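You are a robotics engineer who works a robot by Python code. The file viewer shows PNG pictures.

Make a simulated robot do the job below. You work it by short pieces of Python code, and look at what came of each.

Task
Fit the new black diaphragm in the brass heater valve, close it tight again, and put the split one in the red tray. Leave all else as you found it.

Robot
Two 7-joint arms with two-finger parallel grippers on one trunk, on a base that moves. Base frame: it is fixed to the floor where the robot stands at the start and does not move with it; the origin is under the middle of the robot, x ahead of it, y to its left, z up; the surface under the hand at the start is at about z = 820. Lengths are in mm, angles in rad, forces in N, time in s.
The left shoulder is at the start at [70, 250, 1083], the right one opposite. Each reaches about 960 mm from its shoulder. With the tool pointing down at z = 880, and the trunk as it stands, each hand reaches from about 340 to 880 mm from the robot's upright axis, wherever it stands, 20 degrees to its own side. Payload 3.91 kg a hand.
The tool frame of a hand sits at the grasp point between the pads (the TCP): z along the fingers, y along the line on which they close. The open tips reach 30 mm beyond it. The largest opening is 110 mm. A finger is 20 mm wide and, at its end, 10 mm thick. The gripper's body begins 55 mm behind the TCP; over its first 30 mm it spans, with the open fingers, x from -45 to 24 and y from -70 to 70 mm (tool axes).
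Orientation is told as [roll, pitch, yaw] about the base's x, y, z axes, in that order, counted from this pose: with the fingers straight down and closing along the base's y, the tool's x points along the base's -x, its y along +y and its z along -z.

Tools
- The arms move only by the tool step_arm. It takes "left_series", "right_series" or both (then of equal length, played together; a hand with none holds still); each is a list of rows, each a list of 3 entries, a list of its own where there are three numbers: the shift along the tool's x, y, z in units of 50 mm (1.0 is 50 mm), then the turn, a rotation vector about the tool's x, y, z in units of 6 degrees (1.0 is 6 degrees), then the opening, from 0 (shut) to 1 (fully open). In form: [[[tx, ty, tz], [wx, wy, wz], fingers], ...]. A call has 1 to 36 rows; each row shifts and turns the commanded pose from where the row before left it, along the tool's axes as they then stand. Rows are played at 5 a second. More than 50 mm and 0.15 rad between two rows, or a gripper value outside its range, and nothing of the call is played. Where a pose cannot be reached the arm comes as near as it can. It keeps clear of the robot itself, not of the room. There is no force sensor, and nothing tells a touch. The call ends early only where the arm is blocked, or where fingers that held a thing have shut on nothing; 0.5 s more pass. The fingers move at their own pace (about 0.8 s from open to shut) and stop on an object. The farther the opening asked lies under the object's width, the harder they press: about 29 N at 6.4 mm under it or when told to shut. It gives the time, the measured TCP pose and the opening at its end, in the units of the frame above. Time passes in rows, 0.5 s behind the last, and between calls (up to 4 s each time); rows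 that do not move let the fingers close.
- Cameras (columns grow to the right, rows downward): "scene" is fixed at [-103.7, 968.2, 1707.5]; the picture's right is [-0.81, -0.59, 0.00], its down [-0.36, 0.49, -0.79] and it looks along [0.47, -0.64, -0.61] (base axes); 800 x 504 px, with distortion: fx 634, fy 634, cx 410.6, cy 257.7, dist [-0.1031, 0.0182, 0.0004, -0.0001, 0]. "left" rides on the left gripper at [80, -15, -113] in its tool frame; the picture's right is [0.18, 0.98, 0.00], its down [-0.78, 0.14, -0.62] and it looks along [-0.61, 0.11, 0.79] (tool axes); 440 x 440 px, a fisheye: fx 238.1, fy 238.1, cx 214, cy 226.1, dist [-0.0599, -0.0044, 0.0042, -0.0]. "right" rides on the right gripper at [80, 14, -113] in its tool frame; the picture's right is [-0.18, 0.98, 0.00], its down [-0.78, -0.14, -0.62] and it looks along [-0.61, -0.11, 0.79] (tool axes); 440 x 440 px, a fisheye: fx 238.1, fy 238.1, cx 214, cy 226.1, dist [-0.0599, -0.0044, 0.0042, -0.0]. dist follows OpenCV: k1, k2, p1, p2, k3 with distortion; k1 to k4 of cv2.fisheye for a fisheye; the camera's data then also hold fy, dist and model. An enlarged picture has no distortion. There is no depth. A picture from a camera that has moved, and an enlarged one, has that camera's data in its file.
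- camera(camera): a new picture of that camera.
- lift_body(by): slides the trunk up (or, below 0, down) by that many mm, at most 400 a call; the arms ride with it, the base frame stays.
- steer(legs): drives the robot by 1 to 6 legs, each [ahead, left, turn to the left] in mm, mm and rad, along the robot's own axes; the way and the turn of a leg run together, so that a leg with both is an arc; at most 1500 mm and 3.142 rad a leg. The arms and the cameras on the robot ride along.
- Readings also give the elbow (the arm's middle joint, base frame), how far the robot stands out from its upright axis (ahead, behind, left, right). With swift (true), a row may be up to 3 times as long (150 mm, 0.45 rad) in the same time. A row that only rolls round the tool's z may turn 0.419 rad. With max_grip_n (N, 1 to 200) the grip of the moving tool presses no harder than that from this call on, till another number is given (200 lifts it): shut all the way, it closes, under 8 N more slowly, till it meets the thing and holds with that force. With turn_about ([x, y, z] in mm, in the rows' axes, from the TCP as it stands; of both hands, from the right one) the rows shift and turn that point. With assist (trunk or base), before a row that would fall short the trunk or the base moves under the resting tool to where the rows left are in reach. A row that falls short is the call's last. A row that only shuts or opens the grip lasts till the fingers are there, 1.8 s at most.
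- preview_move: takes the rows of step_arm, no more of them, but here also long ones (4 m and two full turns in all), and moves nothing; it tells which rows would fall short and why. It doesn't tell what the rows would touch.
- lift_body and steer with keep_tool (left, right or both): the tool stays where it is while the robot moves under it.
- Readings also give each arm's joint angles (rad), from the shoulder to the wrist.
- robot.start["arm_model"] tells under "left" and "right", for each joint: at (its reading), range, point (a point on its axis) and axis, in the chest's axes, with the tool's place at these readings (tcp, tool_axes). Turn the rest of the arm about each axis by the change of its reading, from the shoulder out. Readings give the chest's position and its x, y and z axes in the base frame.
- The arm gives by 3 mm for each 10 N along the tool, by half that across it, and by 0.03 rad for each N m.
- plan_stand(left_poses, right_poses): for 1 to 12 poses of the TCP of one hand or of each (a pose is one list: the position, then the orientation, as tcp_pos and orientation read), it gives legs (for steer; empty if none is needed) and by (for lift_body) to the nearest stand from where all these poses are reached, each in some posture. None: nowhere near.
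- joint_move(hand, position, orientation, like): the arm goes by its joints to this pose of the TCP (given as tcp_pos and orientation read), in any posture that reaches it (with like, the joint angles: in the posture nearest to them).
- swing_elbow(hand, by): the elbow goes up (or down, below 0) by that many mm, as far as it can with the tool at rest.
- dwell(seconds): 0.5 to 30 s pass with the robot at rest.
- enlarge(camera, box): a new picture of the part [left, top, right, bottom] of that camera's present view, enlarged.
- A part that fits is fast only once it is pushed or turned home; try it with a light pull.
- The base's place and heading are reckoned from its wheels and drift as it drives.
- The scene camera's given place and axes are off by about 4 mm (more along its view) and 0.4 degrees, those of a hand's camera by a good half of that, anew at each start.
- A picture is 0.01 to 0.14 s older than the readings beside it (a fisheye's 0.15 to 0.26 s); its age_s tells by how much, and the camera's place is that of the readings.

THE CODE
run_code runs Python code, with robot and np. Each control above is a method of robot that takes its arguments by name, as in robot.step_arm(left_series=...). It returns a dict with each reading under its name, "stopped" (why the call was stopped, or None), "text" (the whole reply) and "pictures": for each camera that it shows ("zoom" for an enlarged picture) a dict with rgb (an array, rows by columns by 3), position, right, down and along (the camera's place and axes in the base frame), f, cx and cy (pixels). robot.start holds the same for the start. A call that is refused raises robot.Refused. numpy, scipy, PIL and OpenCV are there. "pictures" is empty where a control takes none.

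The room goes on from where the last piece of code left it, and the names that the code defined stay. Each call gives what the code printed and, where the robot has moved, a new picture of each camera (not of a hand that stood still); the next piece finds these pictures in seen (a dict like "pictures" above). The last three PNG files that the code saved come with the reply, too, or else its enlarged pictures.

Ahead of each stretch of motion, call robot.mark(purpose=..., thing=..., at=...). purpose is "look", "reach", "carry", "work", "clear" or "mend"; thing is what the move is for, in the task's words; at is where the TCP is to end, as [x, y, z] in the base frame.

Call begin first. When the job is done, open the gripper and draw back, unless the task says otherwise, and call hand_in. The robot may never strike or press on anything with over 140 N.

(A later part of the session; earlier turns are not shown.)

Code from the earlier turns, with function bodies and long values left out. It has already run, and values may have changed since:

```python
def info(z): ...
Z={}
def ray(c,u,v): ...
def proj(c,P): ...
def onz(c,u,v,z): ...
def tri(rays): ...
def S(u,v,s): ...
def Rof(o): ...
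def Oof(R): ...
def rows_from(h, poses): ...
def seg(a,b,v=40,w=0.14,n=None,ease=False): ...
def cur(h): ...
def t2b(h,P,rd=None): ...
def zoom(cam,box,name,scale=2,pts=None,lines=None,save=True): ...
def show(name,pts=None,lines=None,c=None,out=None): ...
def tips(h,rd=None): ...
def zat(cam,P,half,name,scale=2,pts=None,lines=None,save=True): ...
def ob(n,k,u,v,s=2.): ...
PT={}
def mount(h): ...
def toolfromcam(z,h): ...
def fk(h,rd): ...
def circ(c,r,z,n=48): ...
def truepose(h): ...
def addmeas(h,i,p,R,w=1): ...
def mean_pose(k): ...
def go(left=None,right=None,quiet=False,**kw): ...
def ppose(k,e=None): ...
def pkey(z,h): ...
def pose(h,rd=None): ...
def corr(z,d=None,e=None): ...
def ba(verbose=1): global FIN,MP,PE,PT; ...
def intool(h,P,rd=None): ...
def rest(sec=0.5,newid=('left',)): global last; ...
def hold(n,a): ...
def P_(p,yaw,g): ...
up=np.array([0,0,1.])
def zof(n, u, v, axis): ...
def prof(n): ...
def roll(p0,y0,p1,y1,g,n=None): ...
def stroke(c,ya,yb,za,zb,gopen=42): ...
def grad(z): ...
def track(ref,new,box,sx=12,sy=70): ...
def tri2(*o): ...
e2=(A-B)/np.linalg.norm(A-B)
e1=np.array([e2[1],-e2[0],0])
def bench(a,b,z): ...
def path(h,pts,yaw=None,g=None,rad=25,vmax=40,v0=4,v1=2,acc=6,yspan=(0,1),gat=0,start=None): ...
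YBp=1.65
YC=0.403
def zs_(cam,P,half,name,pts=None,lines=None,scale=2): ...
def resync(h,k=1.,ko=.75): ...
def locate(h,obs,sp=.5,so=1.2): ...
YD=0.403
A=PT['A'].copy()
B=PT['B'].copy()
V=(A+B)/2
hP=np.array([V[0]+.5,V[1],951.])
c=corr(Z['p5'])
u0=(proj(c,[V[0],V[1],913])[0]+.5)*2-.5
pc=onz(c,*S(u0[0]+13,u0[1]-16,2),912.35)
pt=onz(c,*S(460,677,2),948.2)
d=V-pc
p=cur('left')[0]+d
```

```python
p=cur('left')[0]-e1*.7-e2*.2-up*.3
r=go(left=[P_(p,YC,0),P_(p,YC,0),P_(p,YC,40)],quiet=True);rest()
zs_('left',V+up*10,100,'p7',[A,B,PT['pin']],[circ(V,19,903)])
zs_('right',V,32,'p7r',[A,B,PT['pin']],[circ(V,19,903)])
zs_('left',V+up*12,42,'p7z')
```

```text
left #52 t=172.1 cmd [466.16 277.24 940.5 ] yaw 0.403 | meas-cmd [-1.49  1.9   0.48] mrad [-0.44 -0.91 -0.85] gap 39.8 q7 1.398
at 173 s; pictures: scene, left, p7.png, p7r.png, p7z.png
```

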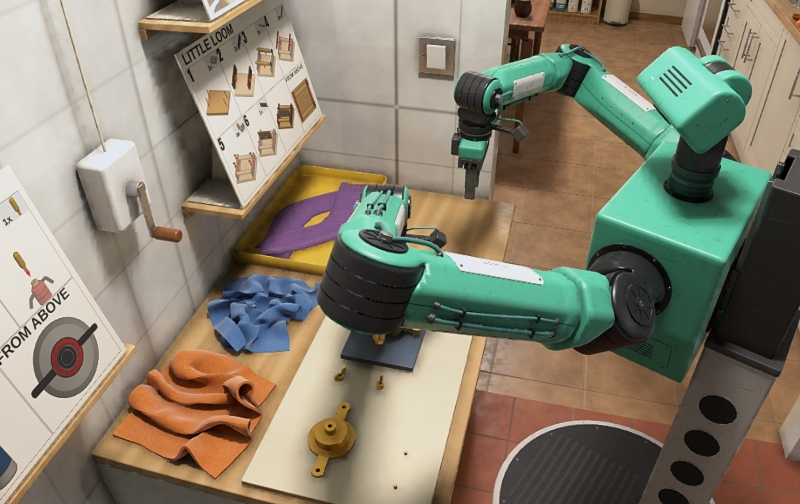

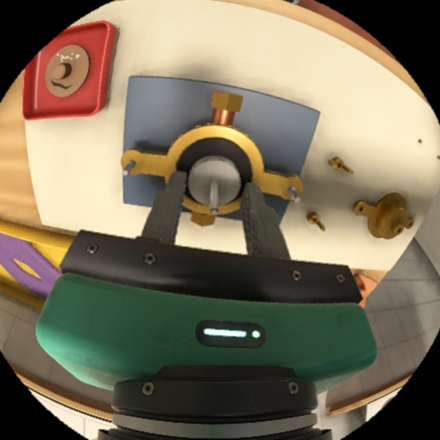

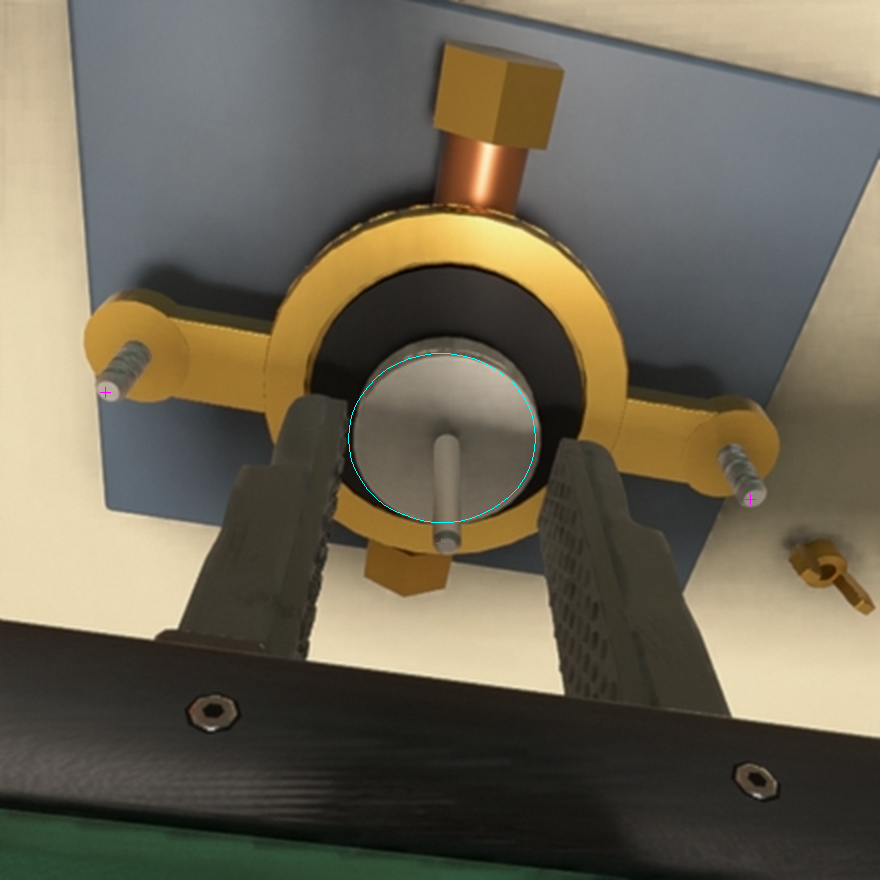

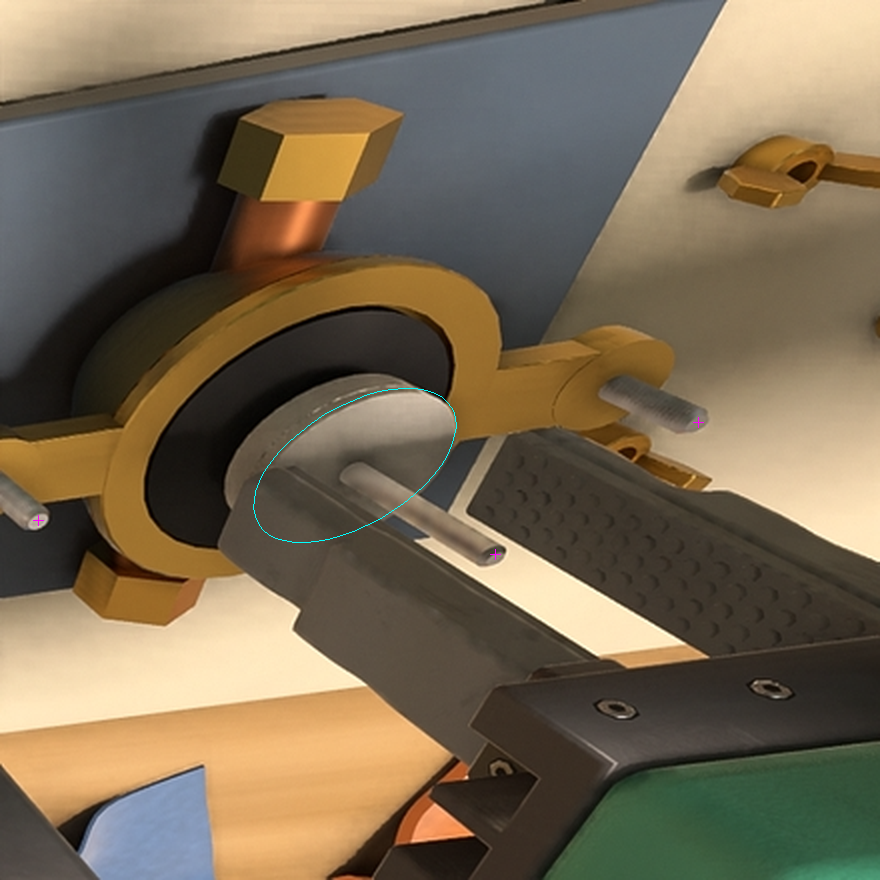

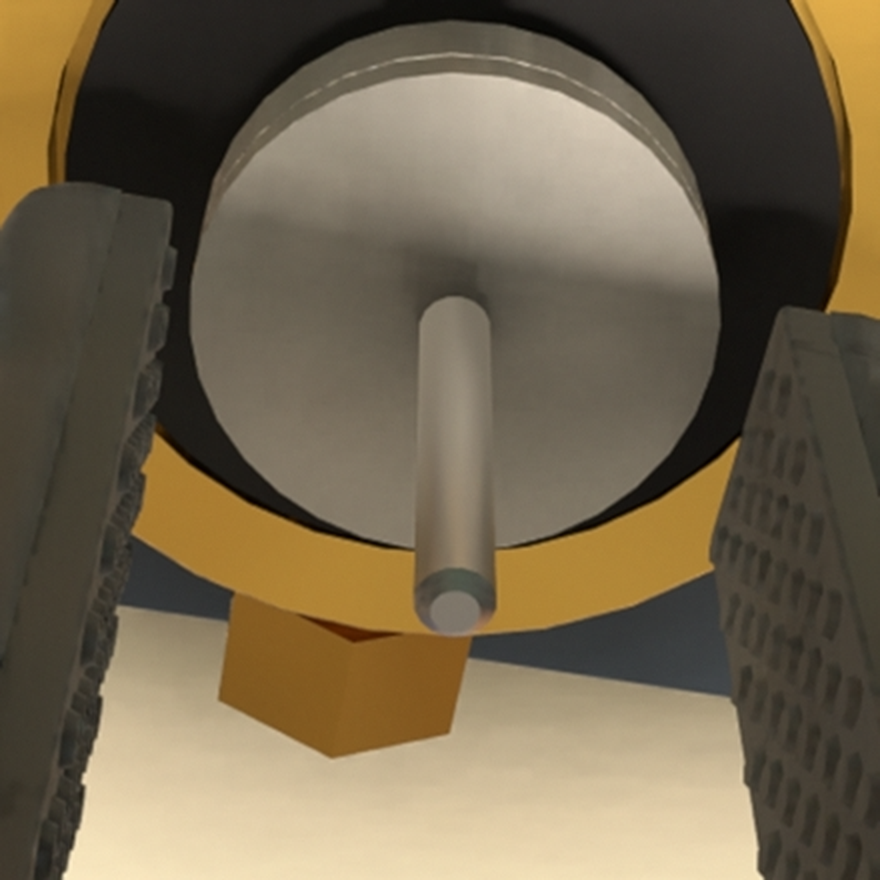

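```python
locate('left',[('p7','A',755,497,1.5),('p7','B',109,392,1.5),('p7','c3',105,509,3)])
pin2=tri2(('p7z',455,611),('p7r',495,555));print('pin',pin2,pin2[0]-V)
resync('left',ko=.5)
cb=onz(corr(Z['p1s']),*S(612,290,1.5),866.9);la=onz(corr(Z['p1s']),*S(508,664,1.5),836.4);lb=onz(corr(Z['p1s']),*S(728,131,1.5),836.4)
print(cb,(la+lb)/2,np.arctan2(*(la-lb)[1::-1])-np.pi/2,np.arctan2(*(A-B)[1::-1])-np.pi/2)
gC2=np.array([cb[0],cb[1],886.3])
robot.mark(purpose='reach',thing='cover of the heater valve',at=gC2.tolist())
p=cur('left')[0]
r=go(left=path('left',[[p[0],p[1],987],[gC2[0],gC2[1],980],gC2],rad=[14,70],acc=7,v0=6));rest()
zs_('left',gC2-up*40,105,'c4',[cb])
zs_('scene',V,32,'c4s',[A,B,PT['pin']])
```

```text
located [465.31 278.78 941.04] ori mrad [ -0.72  -0.69 401.82] corr [ 0.59 -0.36  0.06  0.07 -0.   -0.35] res [-0.63  0.8  -0.33 -0.35  0.57 -0.23]
pin (array([465.34, 278.82, 938.43]), [0.21, 0.21]) [ 0.42  0.86 33.43]
[385.01 531.89 866.9 ] [385.02 531.71 836.4 ] 0.405891743958539 0.4040515244653309
left #54 t=176.4 cmd [385.01 531.89 886.3 ] yaw 0.402 | meas-cmd [-1.46 -1.48 -0.46] mrad [-2.03 -1.48 -0.36] gap 39.8 q7 0.768
     q [-0.517, 1.302, 0.674, 2.103, 1.436, -1.806, 0.768] elbow [38.9, 637.5, 992.9]
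at 177 s; pictures: scene, left, c4.png, c4s.png
```

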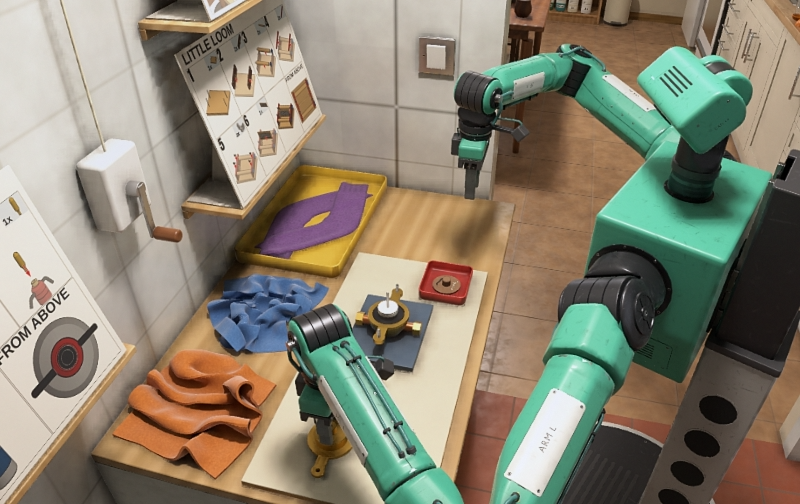

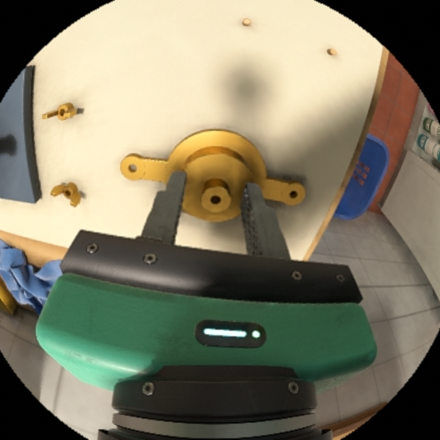

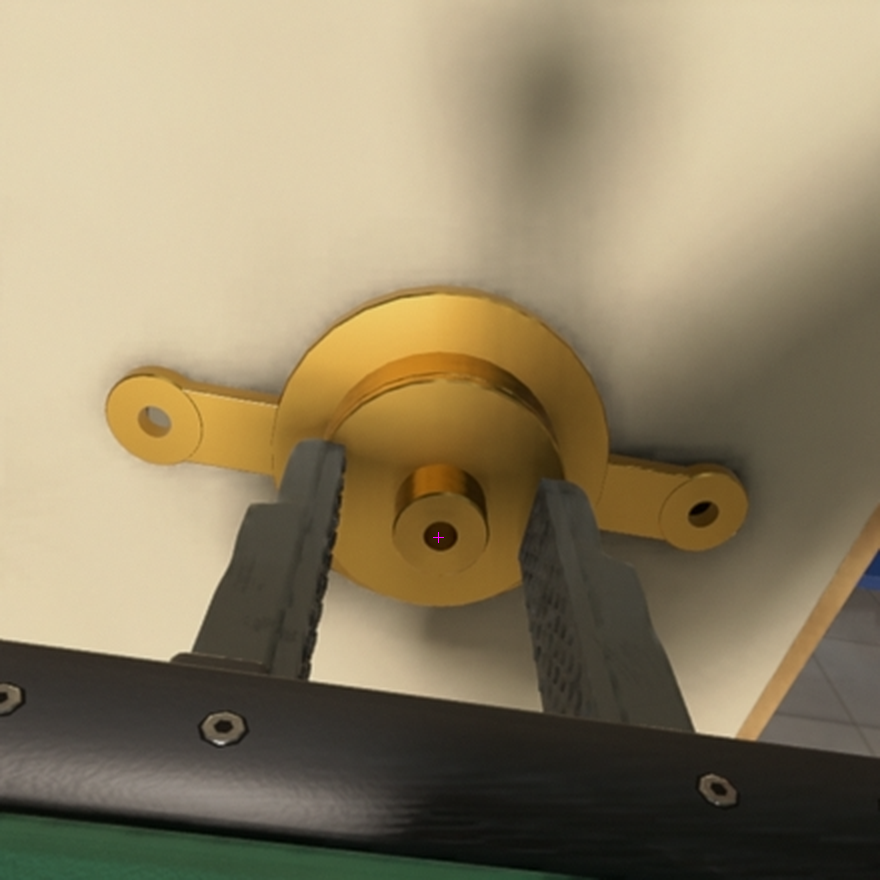

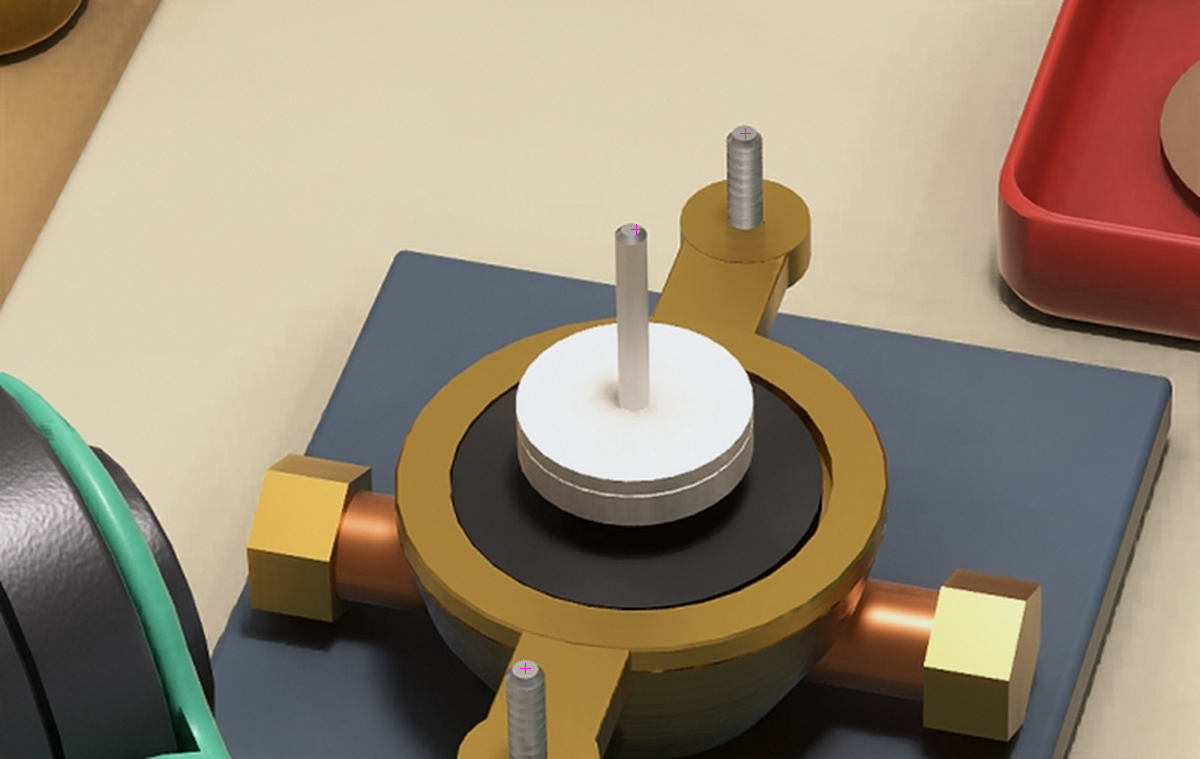

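```python
cb2=onz(corr(Z['c4']),*S(440.5,535.5,2),866.9);d=cb2-pose('left')[0];d[2]=.4;print(d)
p=cur('left')[0]+d
r=go(left=[P_(p,YC,40),P_(p,YC,0)],quiet=True)
robot.mark(purpose='carry',thing='cover of the heater valve',at=[V[0],V[1],941.5])
hC=np.array([V[0]+.4,V[1]+.6,981.])
if 17<r['left_finger_gap']<21:
    r=go(left=path('left',[[p[0],p[1],1012],[hC[0],hC[1],1016],hC],rad=[75,14],acc=6,v0=4,v1=2));rest()
zs_('left',V+up*20,105,'c5',[A,B])
zs_('right',V+up*15,38,'c5r',[A,B])
```

```text
[0.76 1.47 0.4 ]
left #56 t=177.6 cmd [385.76 533.36 886.7 ] yaw 0.403 | meas-cmd [-1.06 -1.2   0.55] mrad [-2.82 -1.45 -1.  ] gap 19.5 q7 0.763
left #57 t=181.9 cmd [465.32 278.55 981.  ] yaw 0.403 | meas-cmd [-0.07  0.28 -0.96] mrad [-3.34 -0.89 -1.26] gap 19.5 q7 1.375
     q [-0.709, 2.204, 0.799, 2.152, 1.96, -1.307, 1.375] elbow [242.7, 564.7, 1262.3]
at 182 s; pictures: scene, left, c5.png, c5r.png
```

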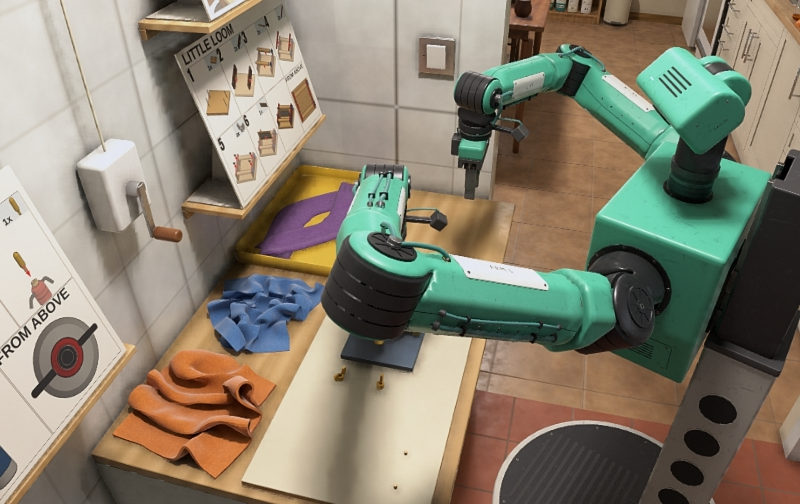

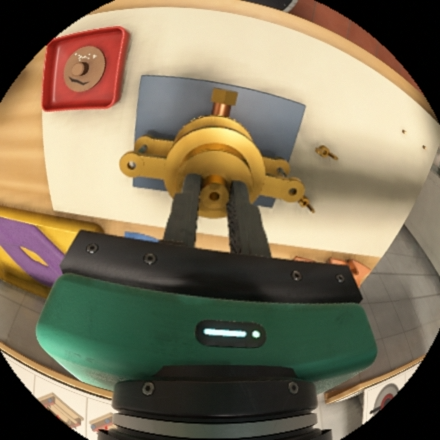

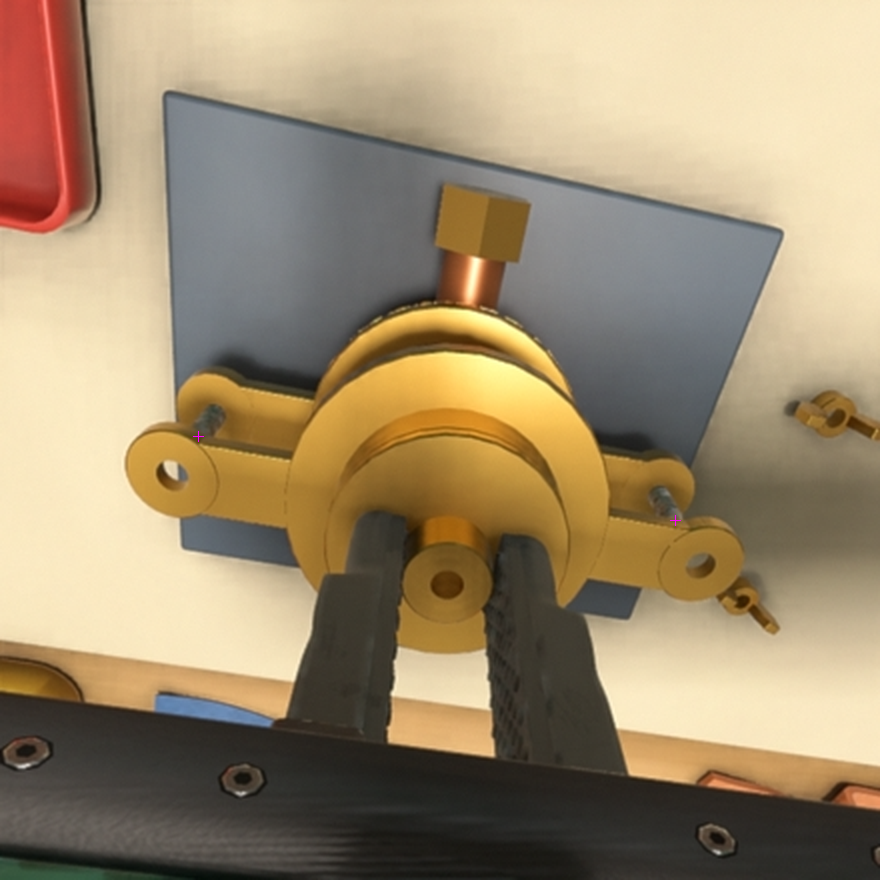

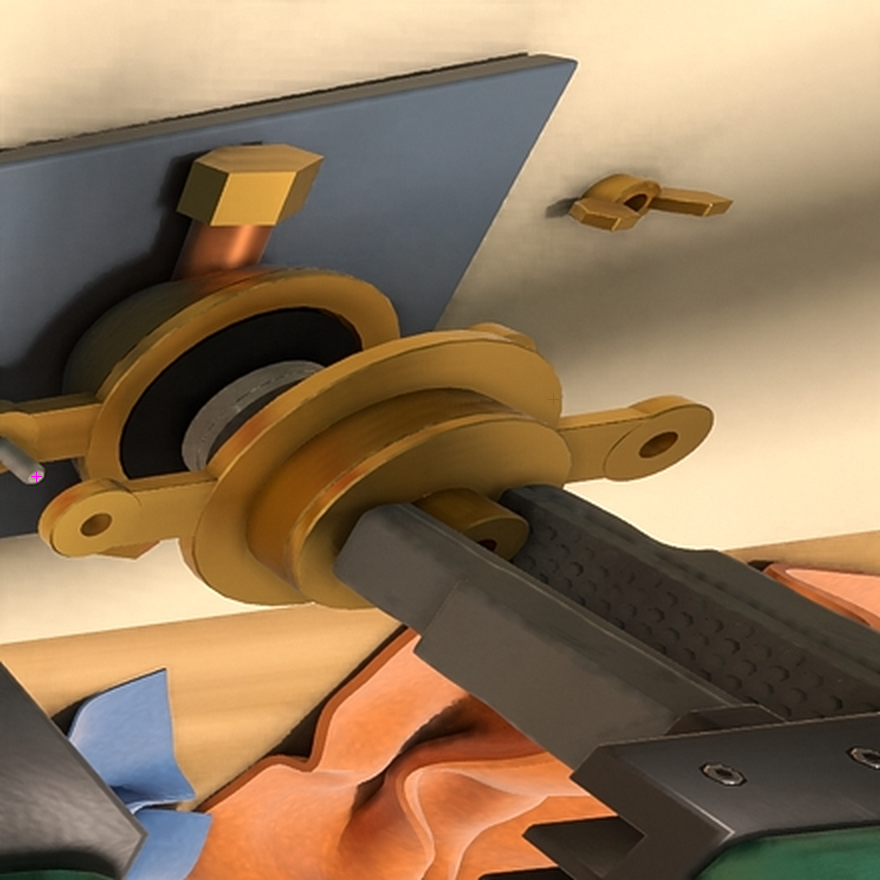

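```python
locate('left',[('c5','c2',164,91,2),('c5','c1',784,231,2),('c5','c3',182,549,2),('c5','c4',629,619,2)])
hA=tri2(('c5',700.5,561,),('c5r',658,445));hB_=tri2(('c5',172,474.5),('c5r',96,524));print(hA,hB_)
print('A',hA[0]-A,'B',hB_[0]-B,'mid',(hA[0]+hB_[0])/2-V,'yaw err',np.arctan2(*(hA[0]-hB_[0])[1::-1])-np.arctan2(*(A-B)[1::-1]))
zl=(hA[0][2]+hB_[0][2])/2
bo=onz(corr(Z['c5']),*S(447,584,2),zl+30.5);print('boss',bo-V,intool('left',bo),intool('left',hA[0]),intool('left',hB_[0]))
zs_('left',A+up*10,24,'c5A',[A,hA[0]],[circ(A,11,886.2),circ(A,3,886.2)]);zs_('left',B+up*10,24,'c5B',[B,hB_[0]],[circ(B,11,886.2),circ(B,3,886.2)])
```

```text
located [465.09 279.25 979.92] ori mrad [ -3.01   0.73 401.63] corr [-0.38  0.18  0.08  0.25  0.38 -0.17] res [-0.03 -0.23  0.45  0.2   0.04 -0.6   0.57  0.3 ]
(array([438.1 , 337.85, 931.3 ]), [0.64, 0.64]) (array([490.4 , 217.96, 930.34]), [0.2, 0.2])
A [-0.87 -0.79 26.29] B [-0.47  0.69 25.34] mid [-0.67 -0.05 25.82] yaw err 0.007288894494203779
boss [-1.13  0.39 56.32] [ 1.54 -0.27 18.6 ] [ 1.9  64.63 48.43] [  0.63 -66.16  49.78]
at 182 s; pictures: c5A.png, c5B.png
```

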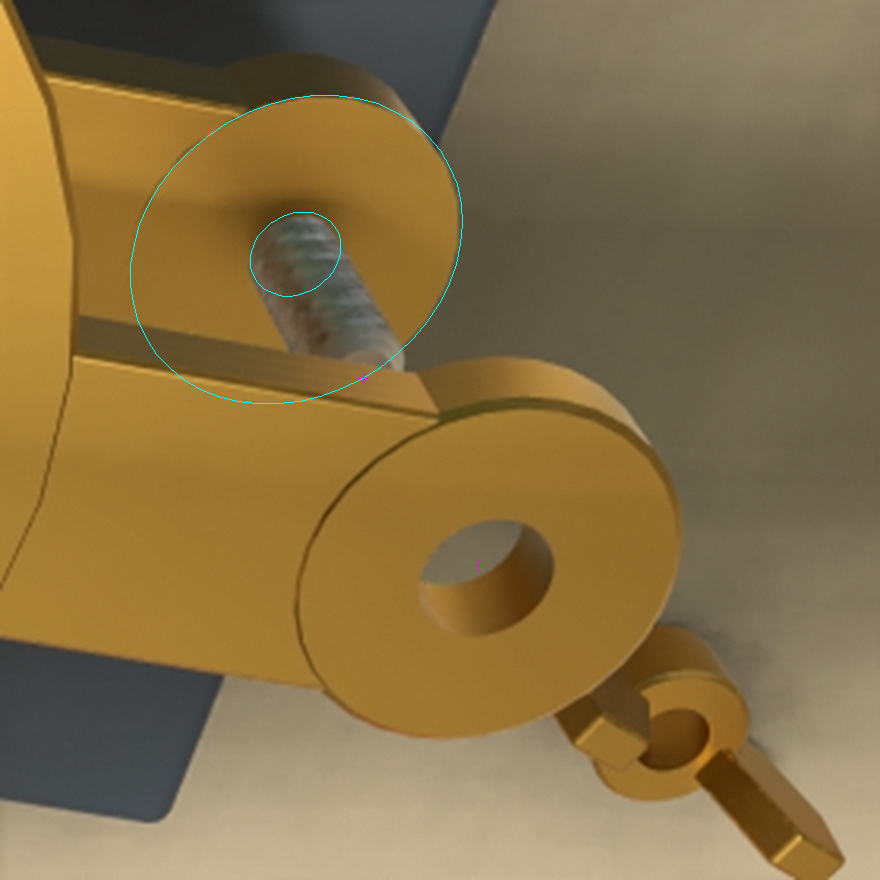

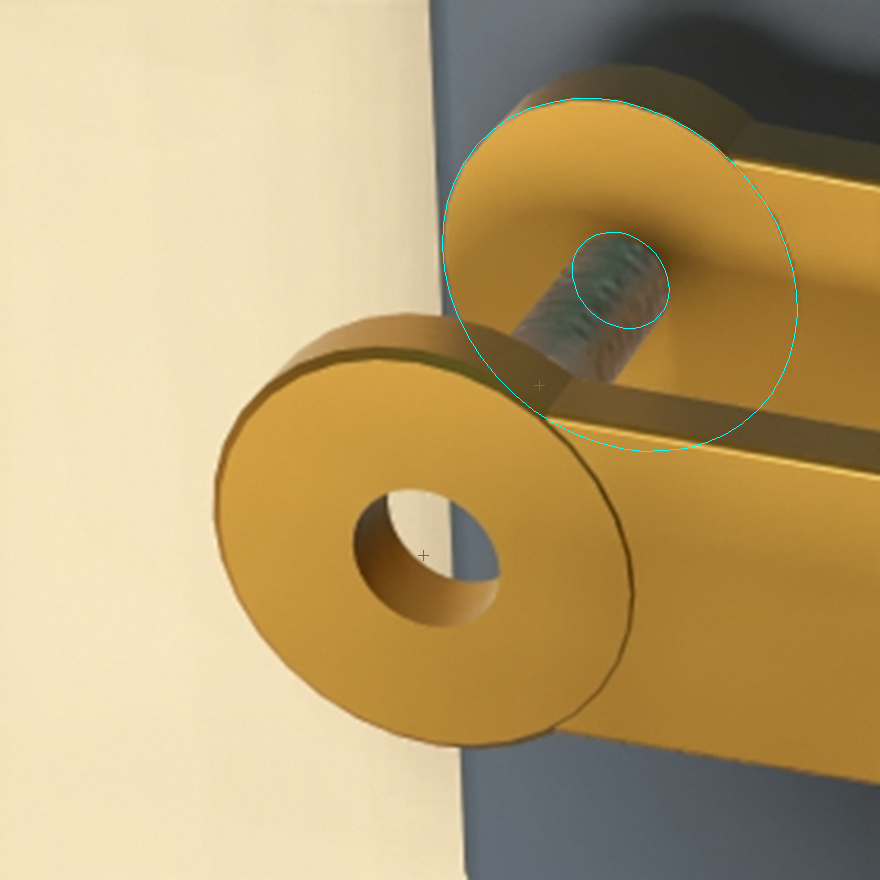

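```python
for zl in (930.4,930.8,931.2,931.6):
    a=onz(corr(Z['c5A']),*S(486,577,2),zl-.2);b=onz(corr(Z['c5B']),*S(426,558,2),zl+.2);bo=onz(corr(Z['c5']),*S(447,584,2),zl+30.5)
    print(zl,np.linalg.norm(a-b),a-A,b-B,(a+b)/2-V,np.arctan2(*(a-b)[1::-1])-np.arctan2(*(A-B)[1::-1]),bo-V)
print(np.linalg.norm(A-B),tri2(('c5A',486,577),('c5r',658,445)),tri2(('c5B',426,558),('c5r',96,524)))
```

```text
930.4 131.83090143840167 [-0.33  0.77 25.19] [-0.55  0.87 25.6 ] [-0.44  0.82 25.4 ] -0.0011930754495022011 [-0.93  0.53 55.9 ]
930.8 131.5112284471348 [-0.43  0.52 25.59] [-0.77  0.92 26.  ] [-0.6   0.72 25.8 ] -0.0011965788399654897 [-1.12  0.4  56.3 ]
931.2 131.1915554646786 [-0.53  0.27 25.99] [-1.    0.96 26.4 ] [-0.76  0.61 26.2 ] -0.0012000993039300578 [-1.32  0.27 56.7 ]
931.6 130.8718824910976 [-0.63  0.01 26.39] [-1.22  1.   26.8 ] [-0.92  0.51 26.6 ] -0.0012036369665129332 [-1.51  0.14 57.1 ]
132.00838650679316 (array([438.71, 339.2 , 930.6 ]), [0.17, 0.17]) (array([490.57, 218.11, 930.28]), [0.06, 0.06])
at 182 s; pictures: none, as the robot has not moved
```

```python
p=cur('left')[0]+[.7,-.4,0]
r=go(left=[P_(p-up*z,YC,0) for z in (1.5,3.5,5.5,8,11,14.5,17.5)],quiet=True);rest()
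zs_('left',A+up*2,24,'c6A',[A],[circ(A,11,886.2),circ(A,3.9,912.9)]);zs_('left',B+up*2,24,'c6B',[B],[circ(B,11,886.2),circ(B,3.9,912.9)])
zs_('right',V+up*5,38,'c6r',[A,B],[circ(A,3.9,912.9),circ(B,3.9,912.9)])
```

```text
left #59 t=184.0 cmd [466.02 278.15 963.5 ] yaw 0.403 | meas-cmd [-0.83 -0.46 -0.9 ] mrad [-2.08  0.54 -0.27] gap 19.5 q7 1.395
at 185 s; pictures: scene, left, c6A.png, c6B.png, c6r.png
```

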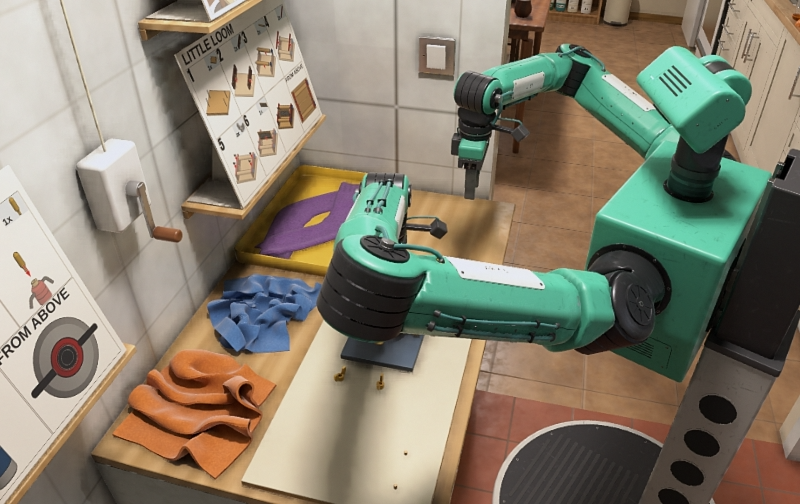

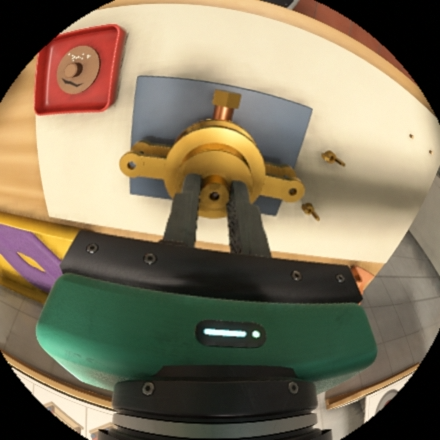

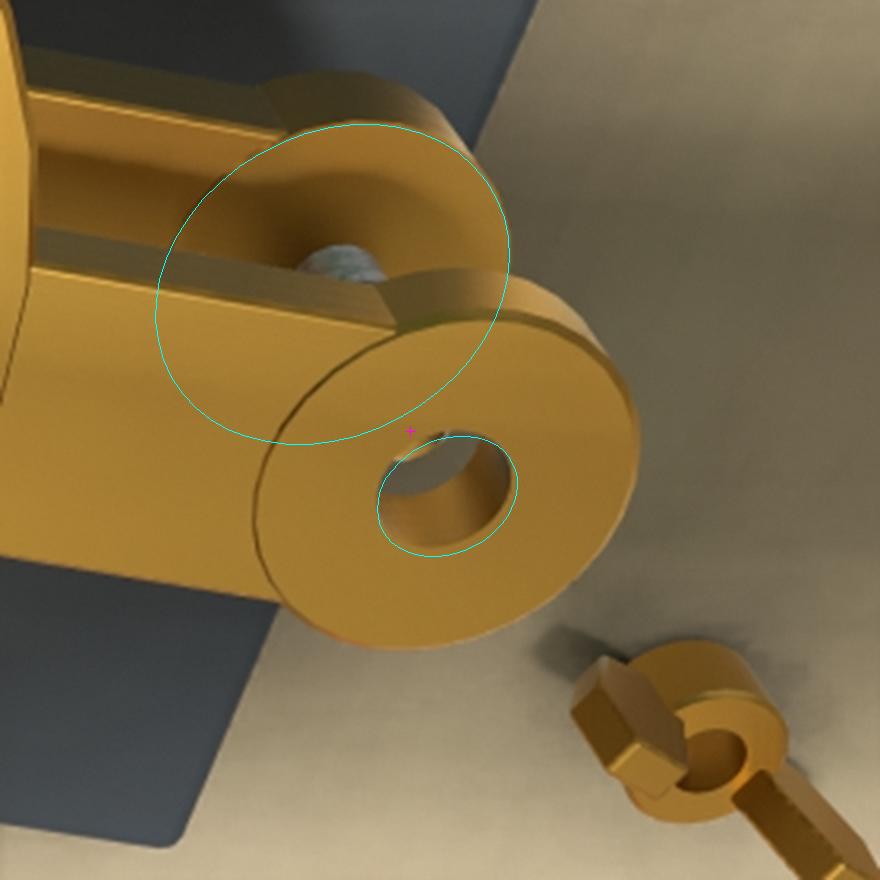

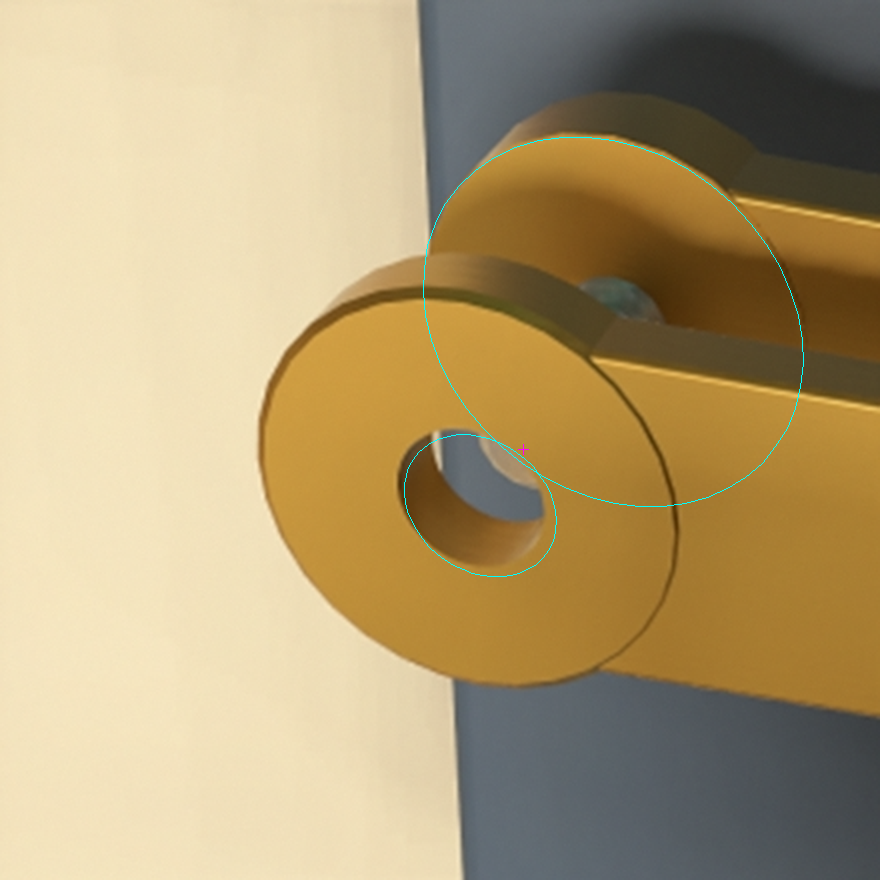

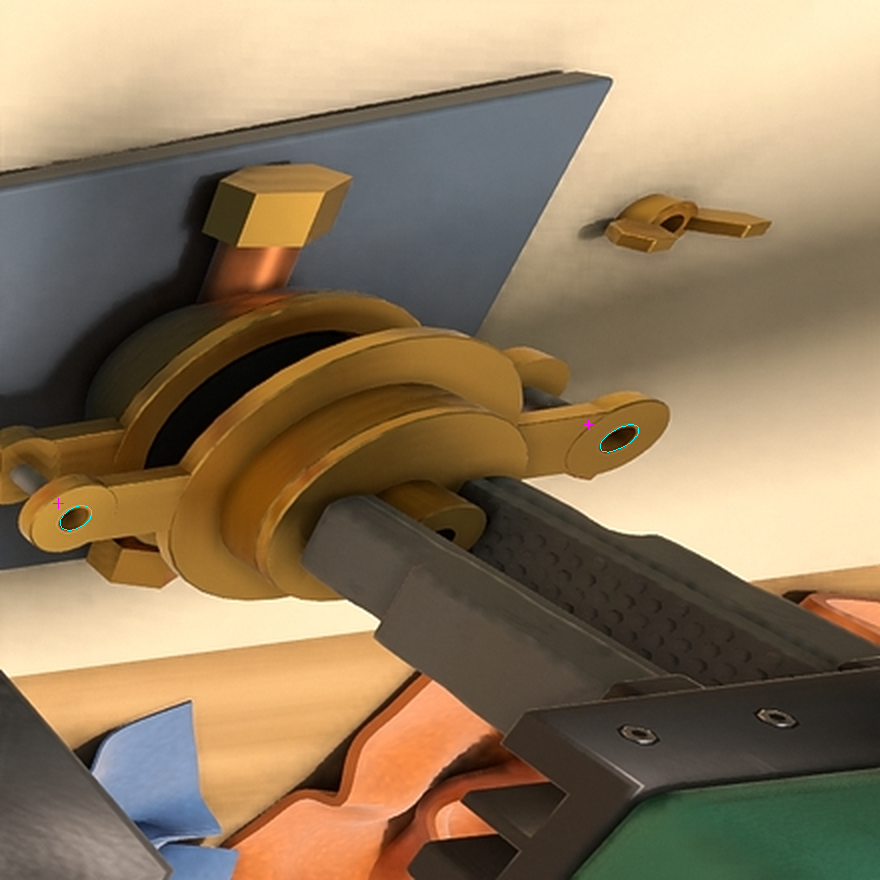

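```python
p=cur('left')[0]+e1*.15+e2*.25
r=go(left=[P_(p-up*z,YC,0) for z in (1.5,3.5,6,9.5,13.5,17,19.5,21.2,22.2)],quiet=True);rest()
zs_('left',V,105,'c7',[A,B,PT['pin']])
zs_('right',V+up*5,38,'c7r',[A,B,PT['pin']],[circ(A,11,891.55),circ(B,11,891.55)])
zoom('scene',[368,315,394,348],'c7s',1.5)
```

```text
left #61 t=186.5 cmd [466.06 278.44 941.3 ] yaw 0.403 | meas-cmd [ 0.41 -0.78  0.14] mrad [-3.08  1.01 -0.5 ] gap 19.5 q7 1.407
at 187 s; pictures: scene, left, c7.png, c7r.png, c7s.png
```

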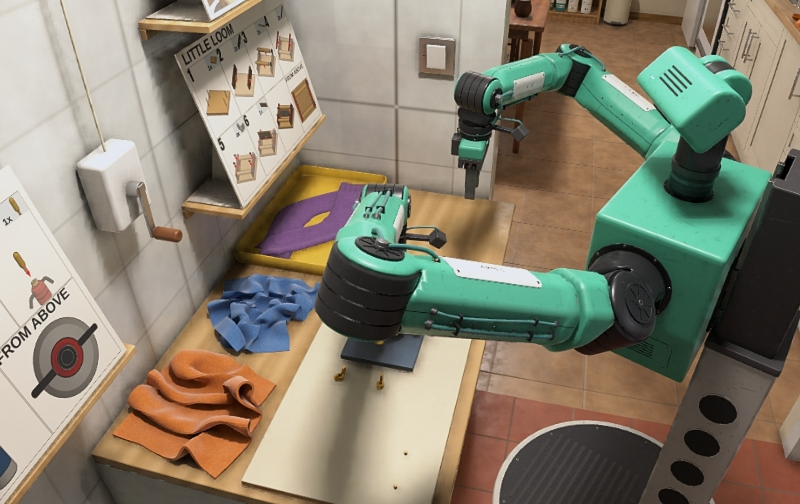

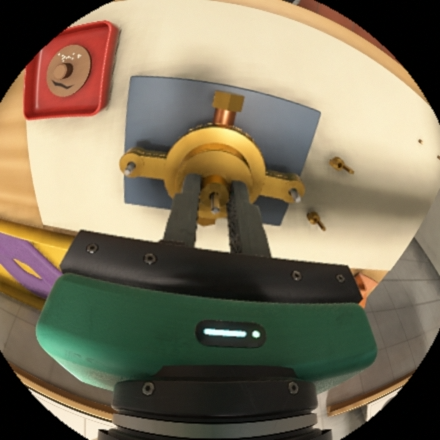

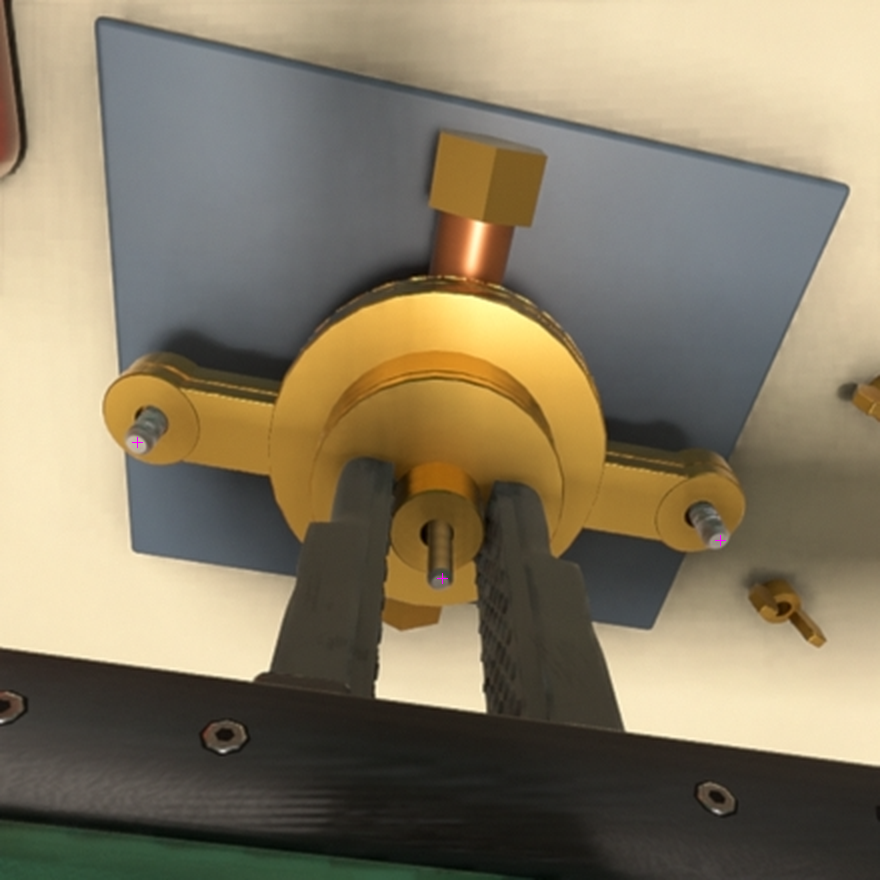

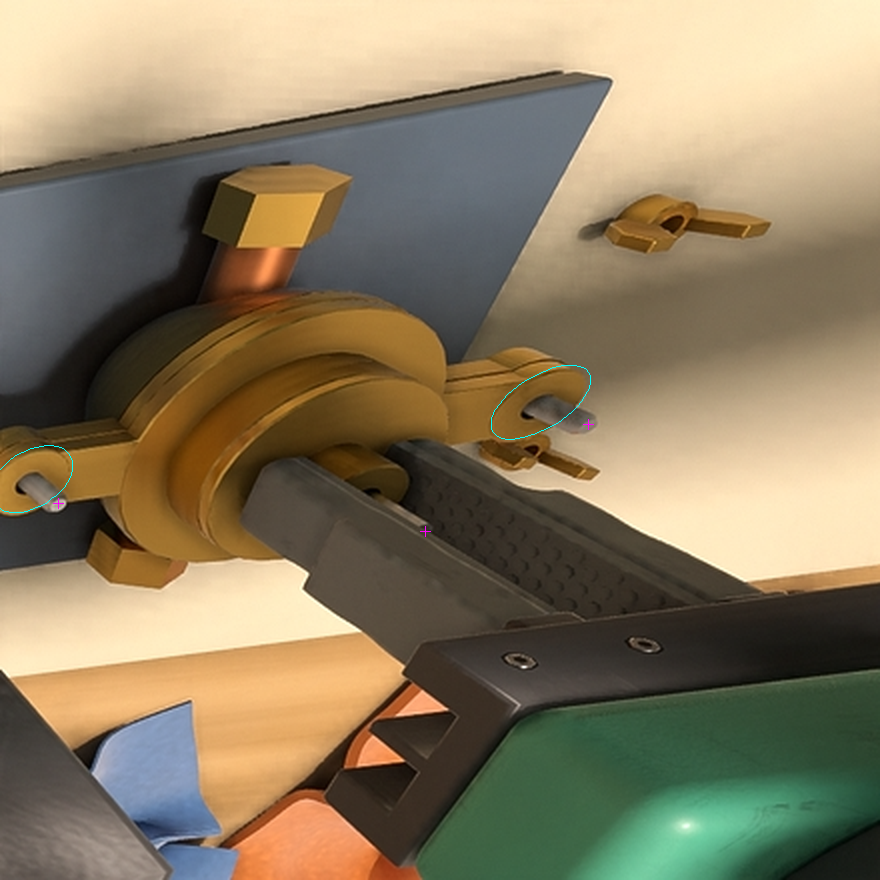

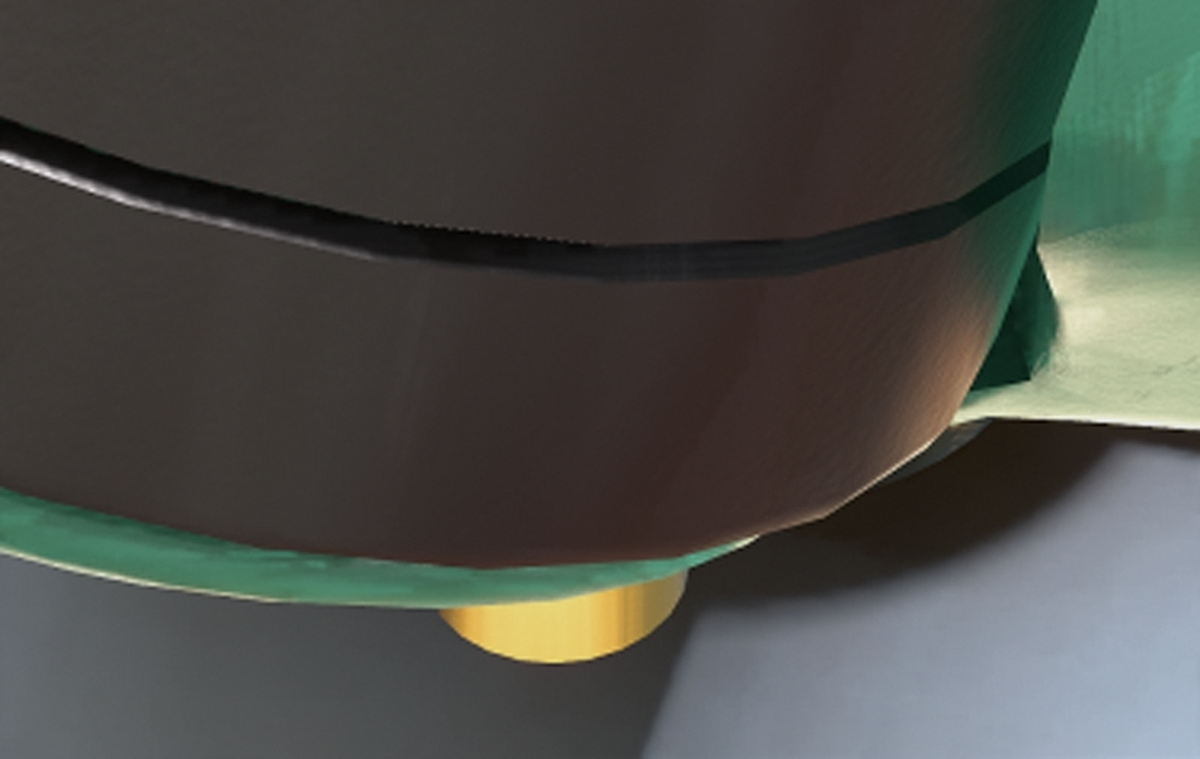

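```python
p=cur('left')[0]+e2*.45-up*.2
r=go(left=[P_(p,YC,0),P_(p,YC,40)],quiet=True)
nBp=onz(corr(Z['nuts']),*S(388,319,1.5),840);nAp=onz(corr(Z['nuts']),*S(891,418,1.5),840);print(nAp,nBp)
g=np.array([nBp[0]+.5,nBp[1]+.5,863.3])
robot.mark(purpose='reach',thing='far wing nut of the heater valve',at=g.tolist())
r=go(left=path('left',[[p[0],p[1],986],[g[0],g[1],975],g],yaw=YBp,rad=[14,55],acc=7,v0=6,yspan=(.1,.85)));rest()
zs_('left',nBp,45,'k5',[nBp])
zoom('scene',[385,272,411,305],'k5s',1.5)
```

```text
left #63 t=187.7 cmd [465.89 278.86 941.1 ] yaw 0.403 | meas-cmd [-0.06  0.17 -0.74] mrad [-2.66  2.43 -0.91] gap 39.8 q7 1.405
[393.07 393.29 840.  ] [463.08 423.04 840.  ]
left #64 t=191.4 cmd [463.58 423.54 863.3 ] yaw 1.650 | meas-cmd [ 0.19 -1.17 -0.65] mrad [0.57 0.27 0.1 ] gap 39.8 q7 2.33
     q [-0.709, 1.908, 0.48, 2.075, 1.676, -1.225, 2.33] elbow [177.1, 622.5, 1179.5]
at 192 s; pictures: scene, left, k5.png, k5s.png
```

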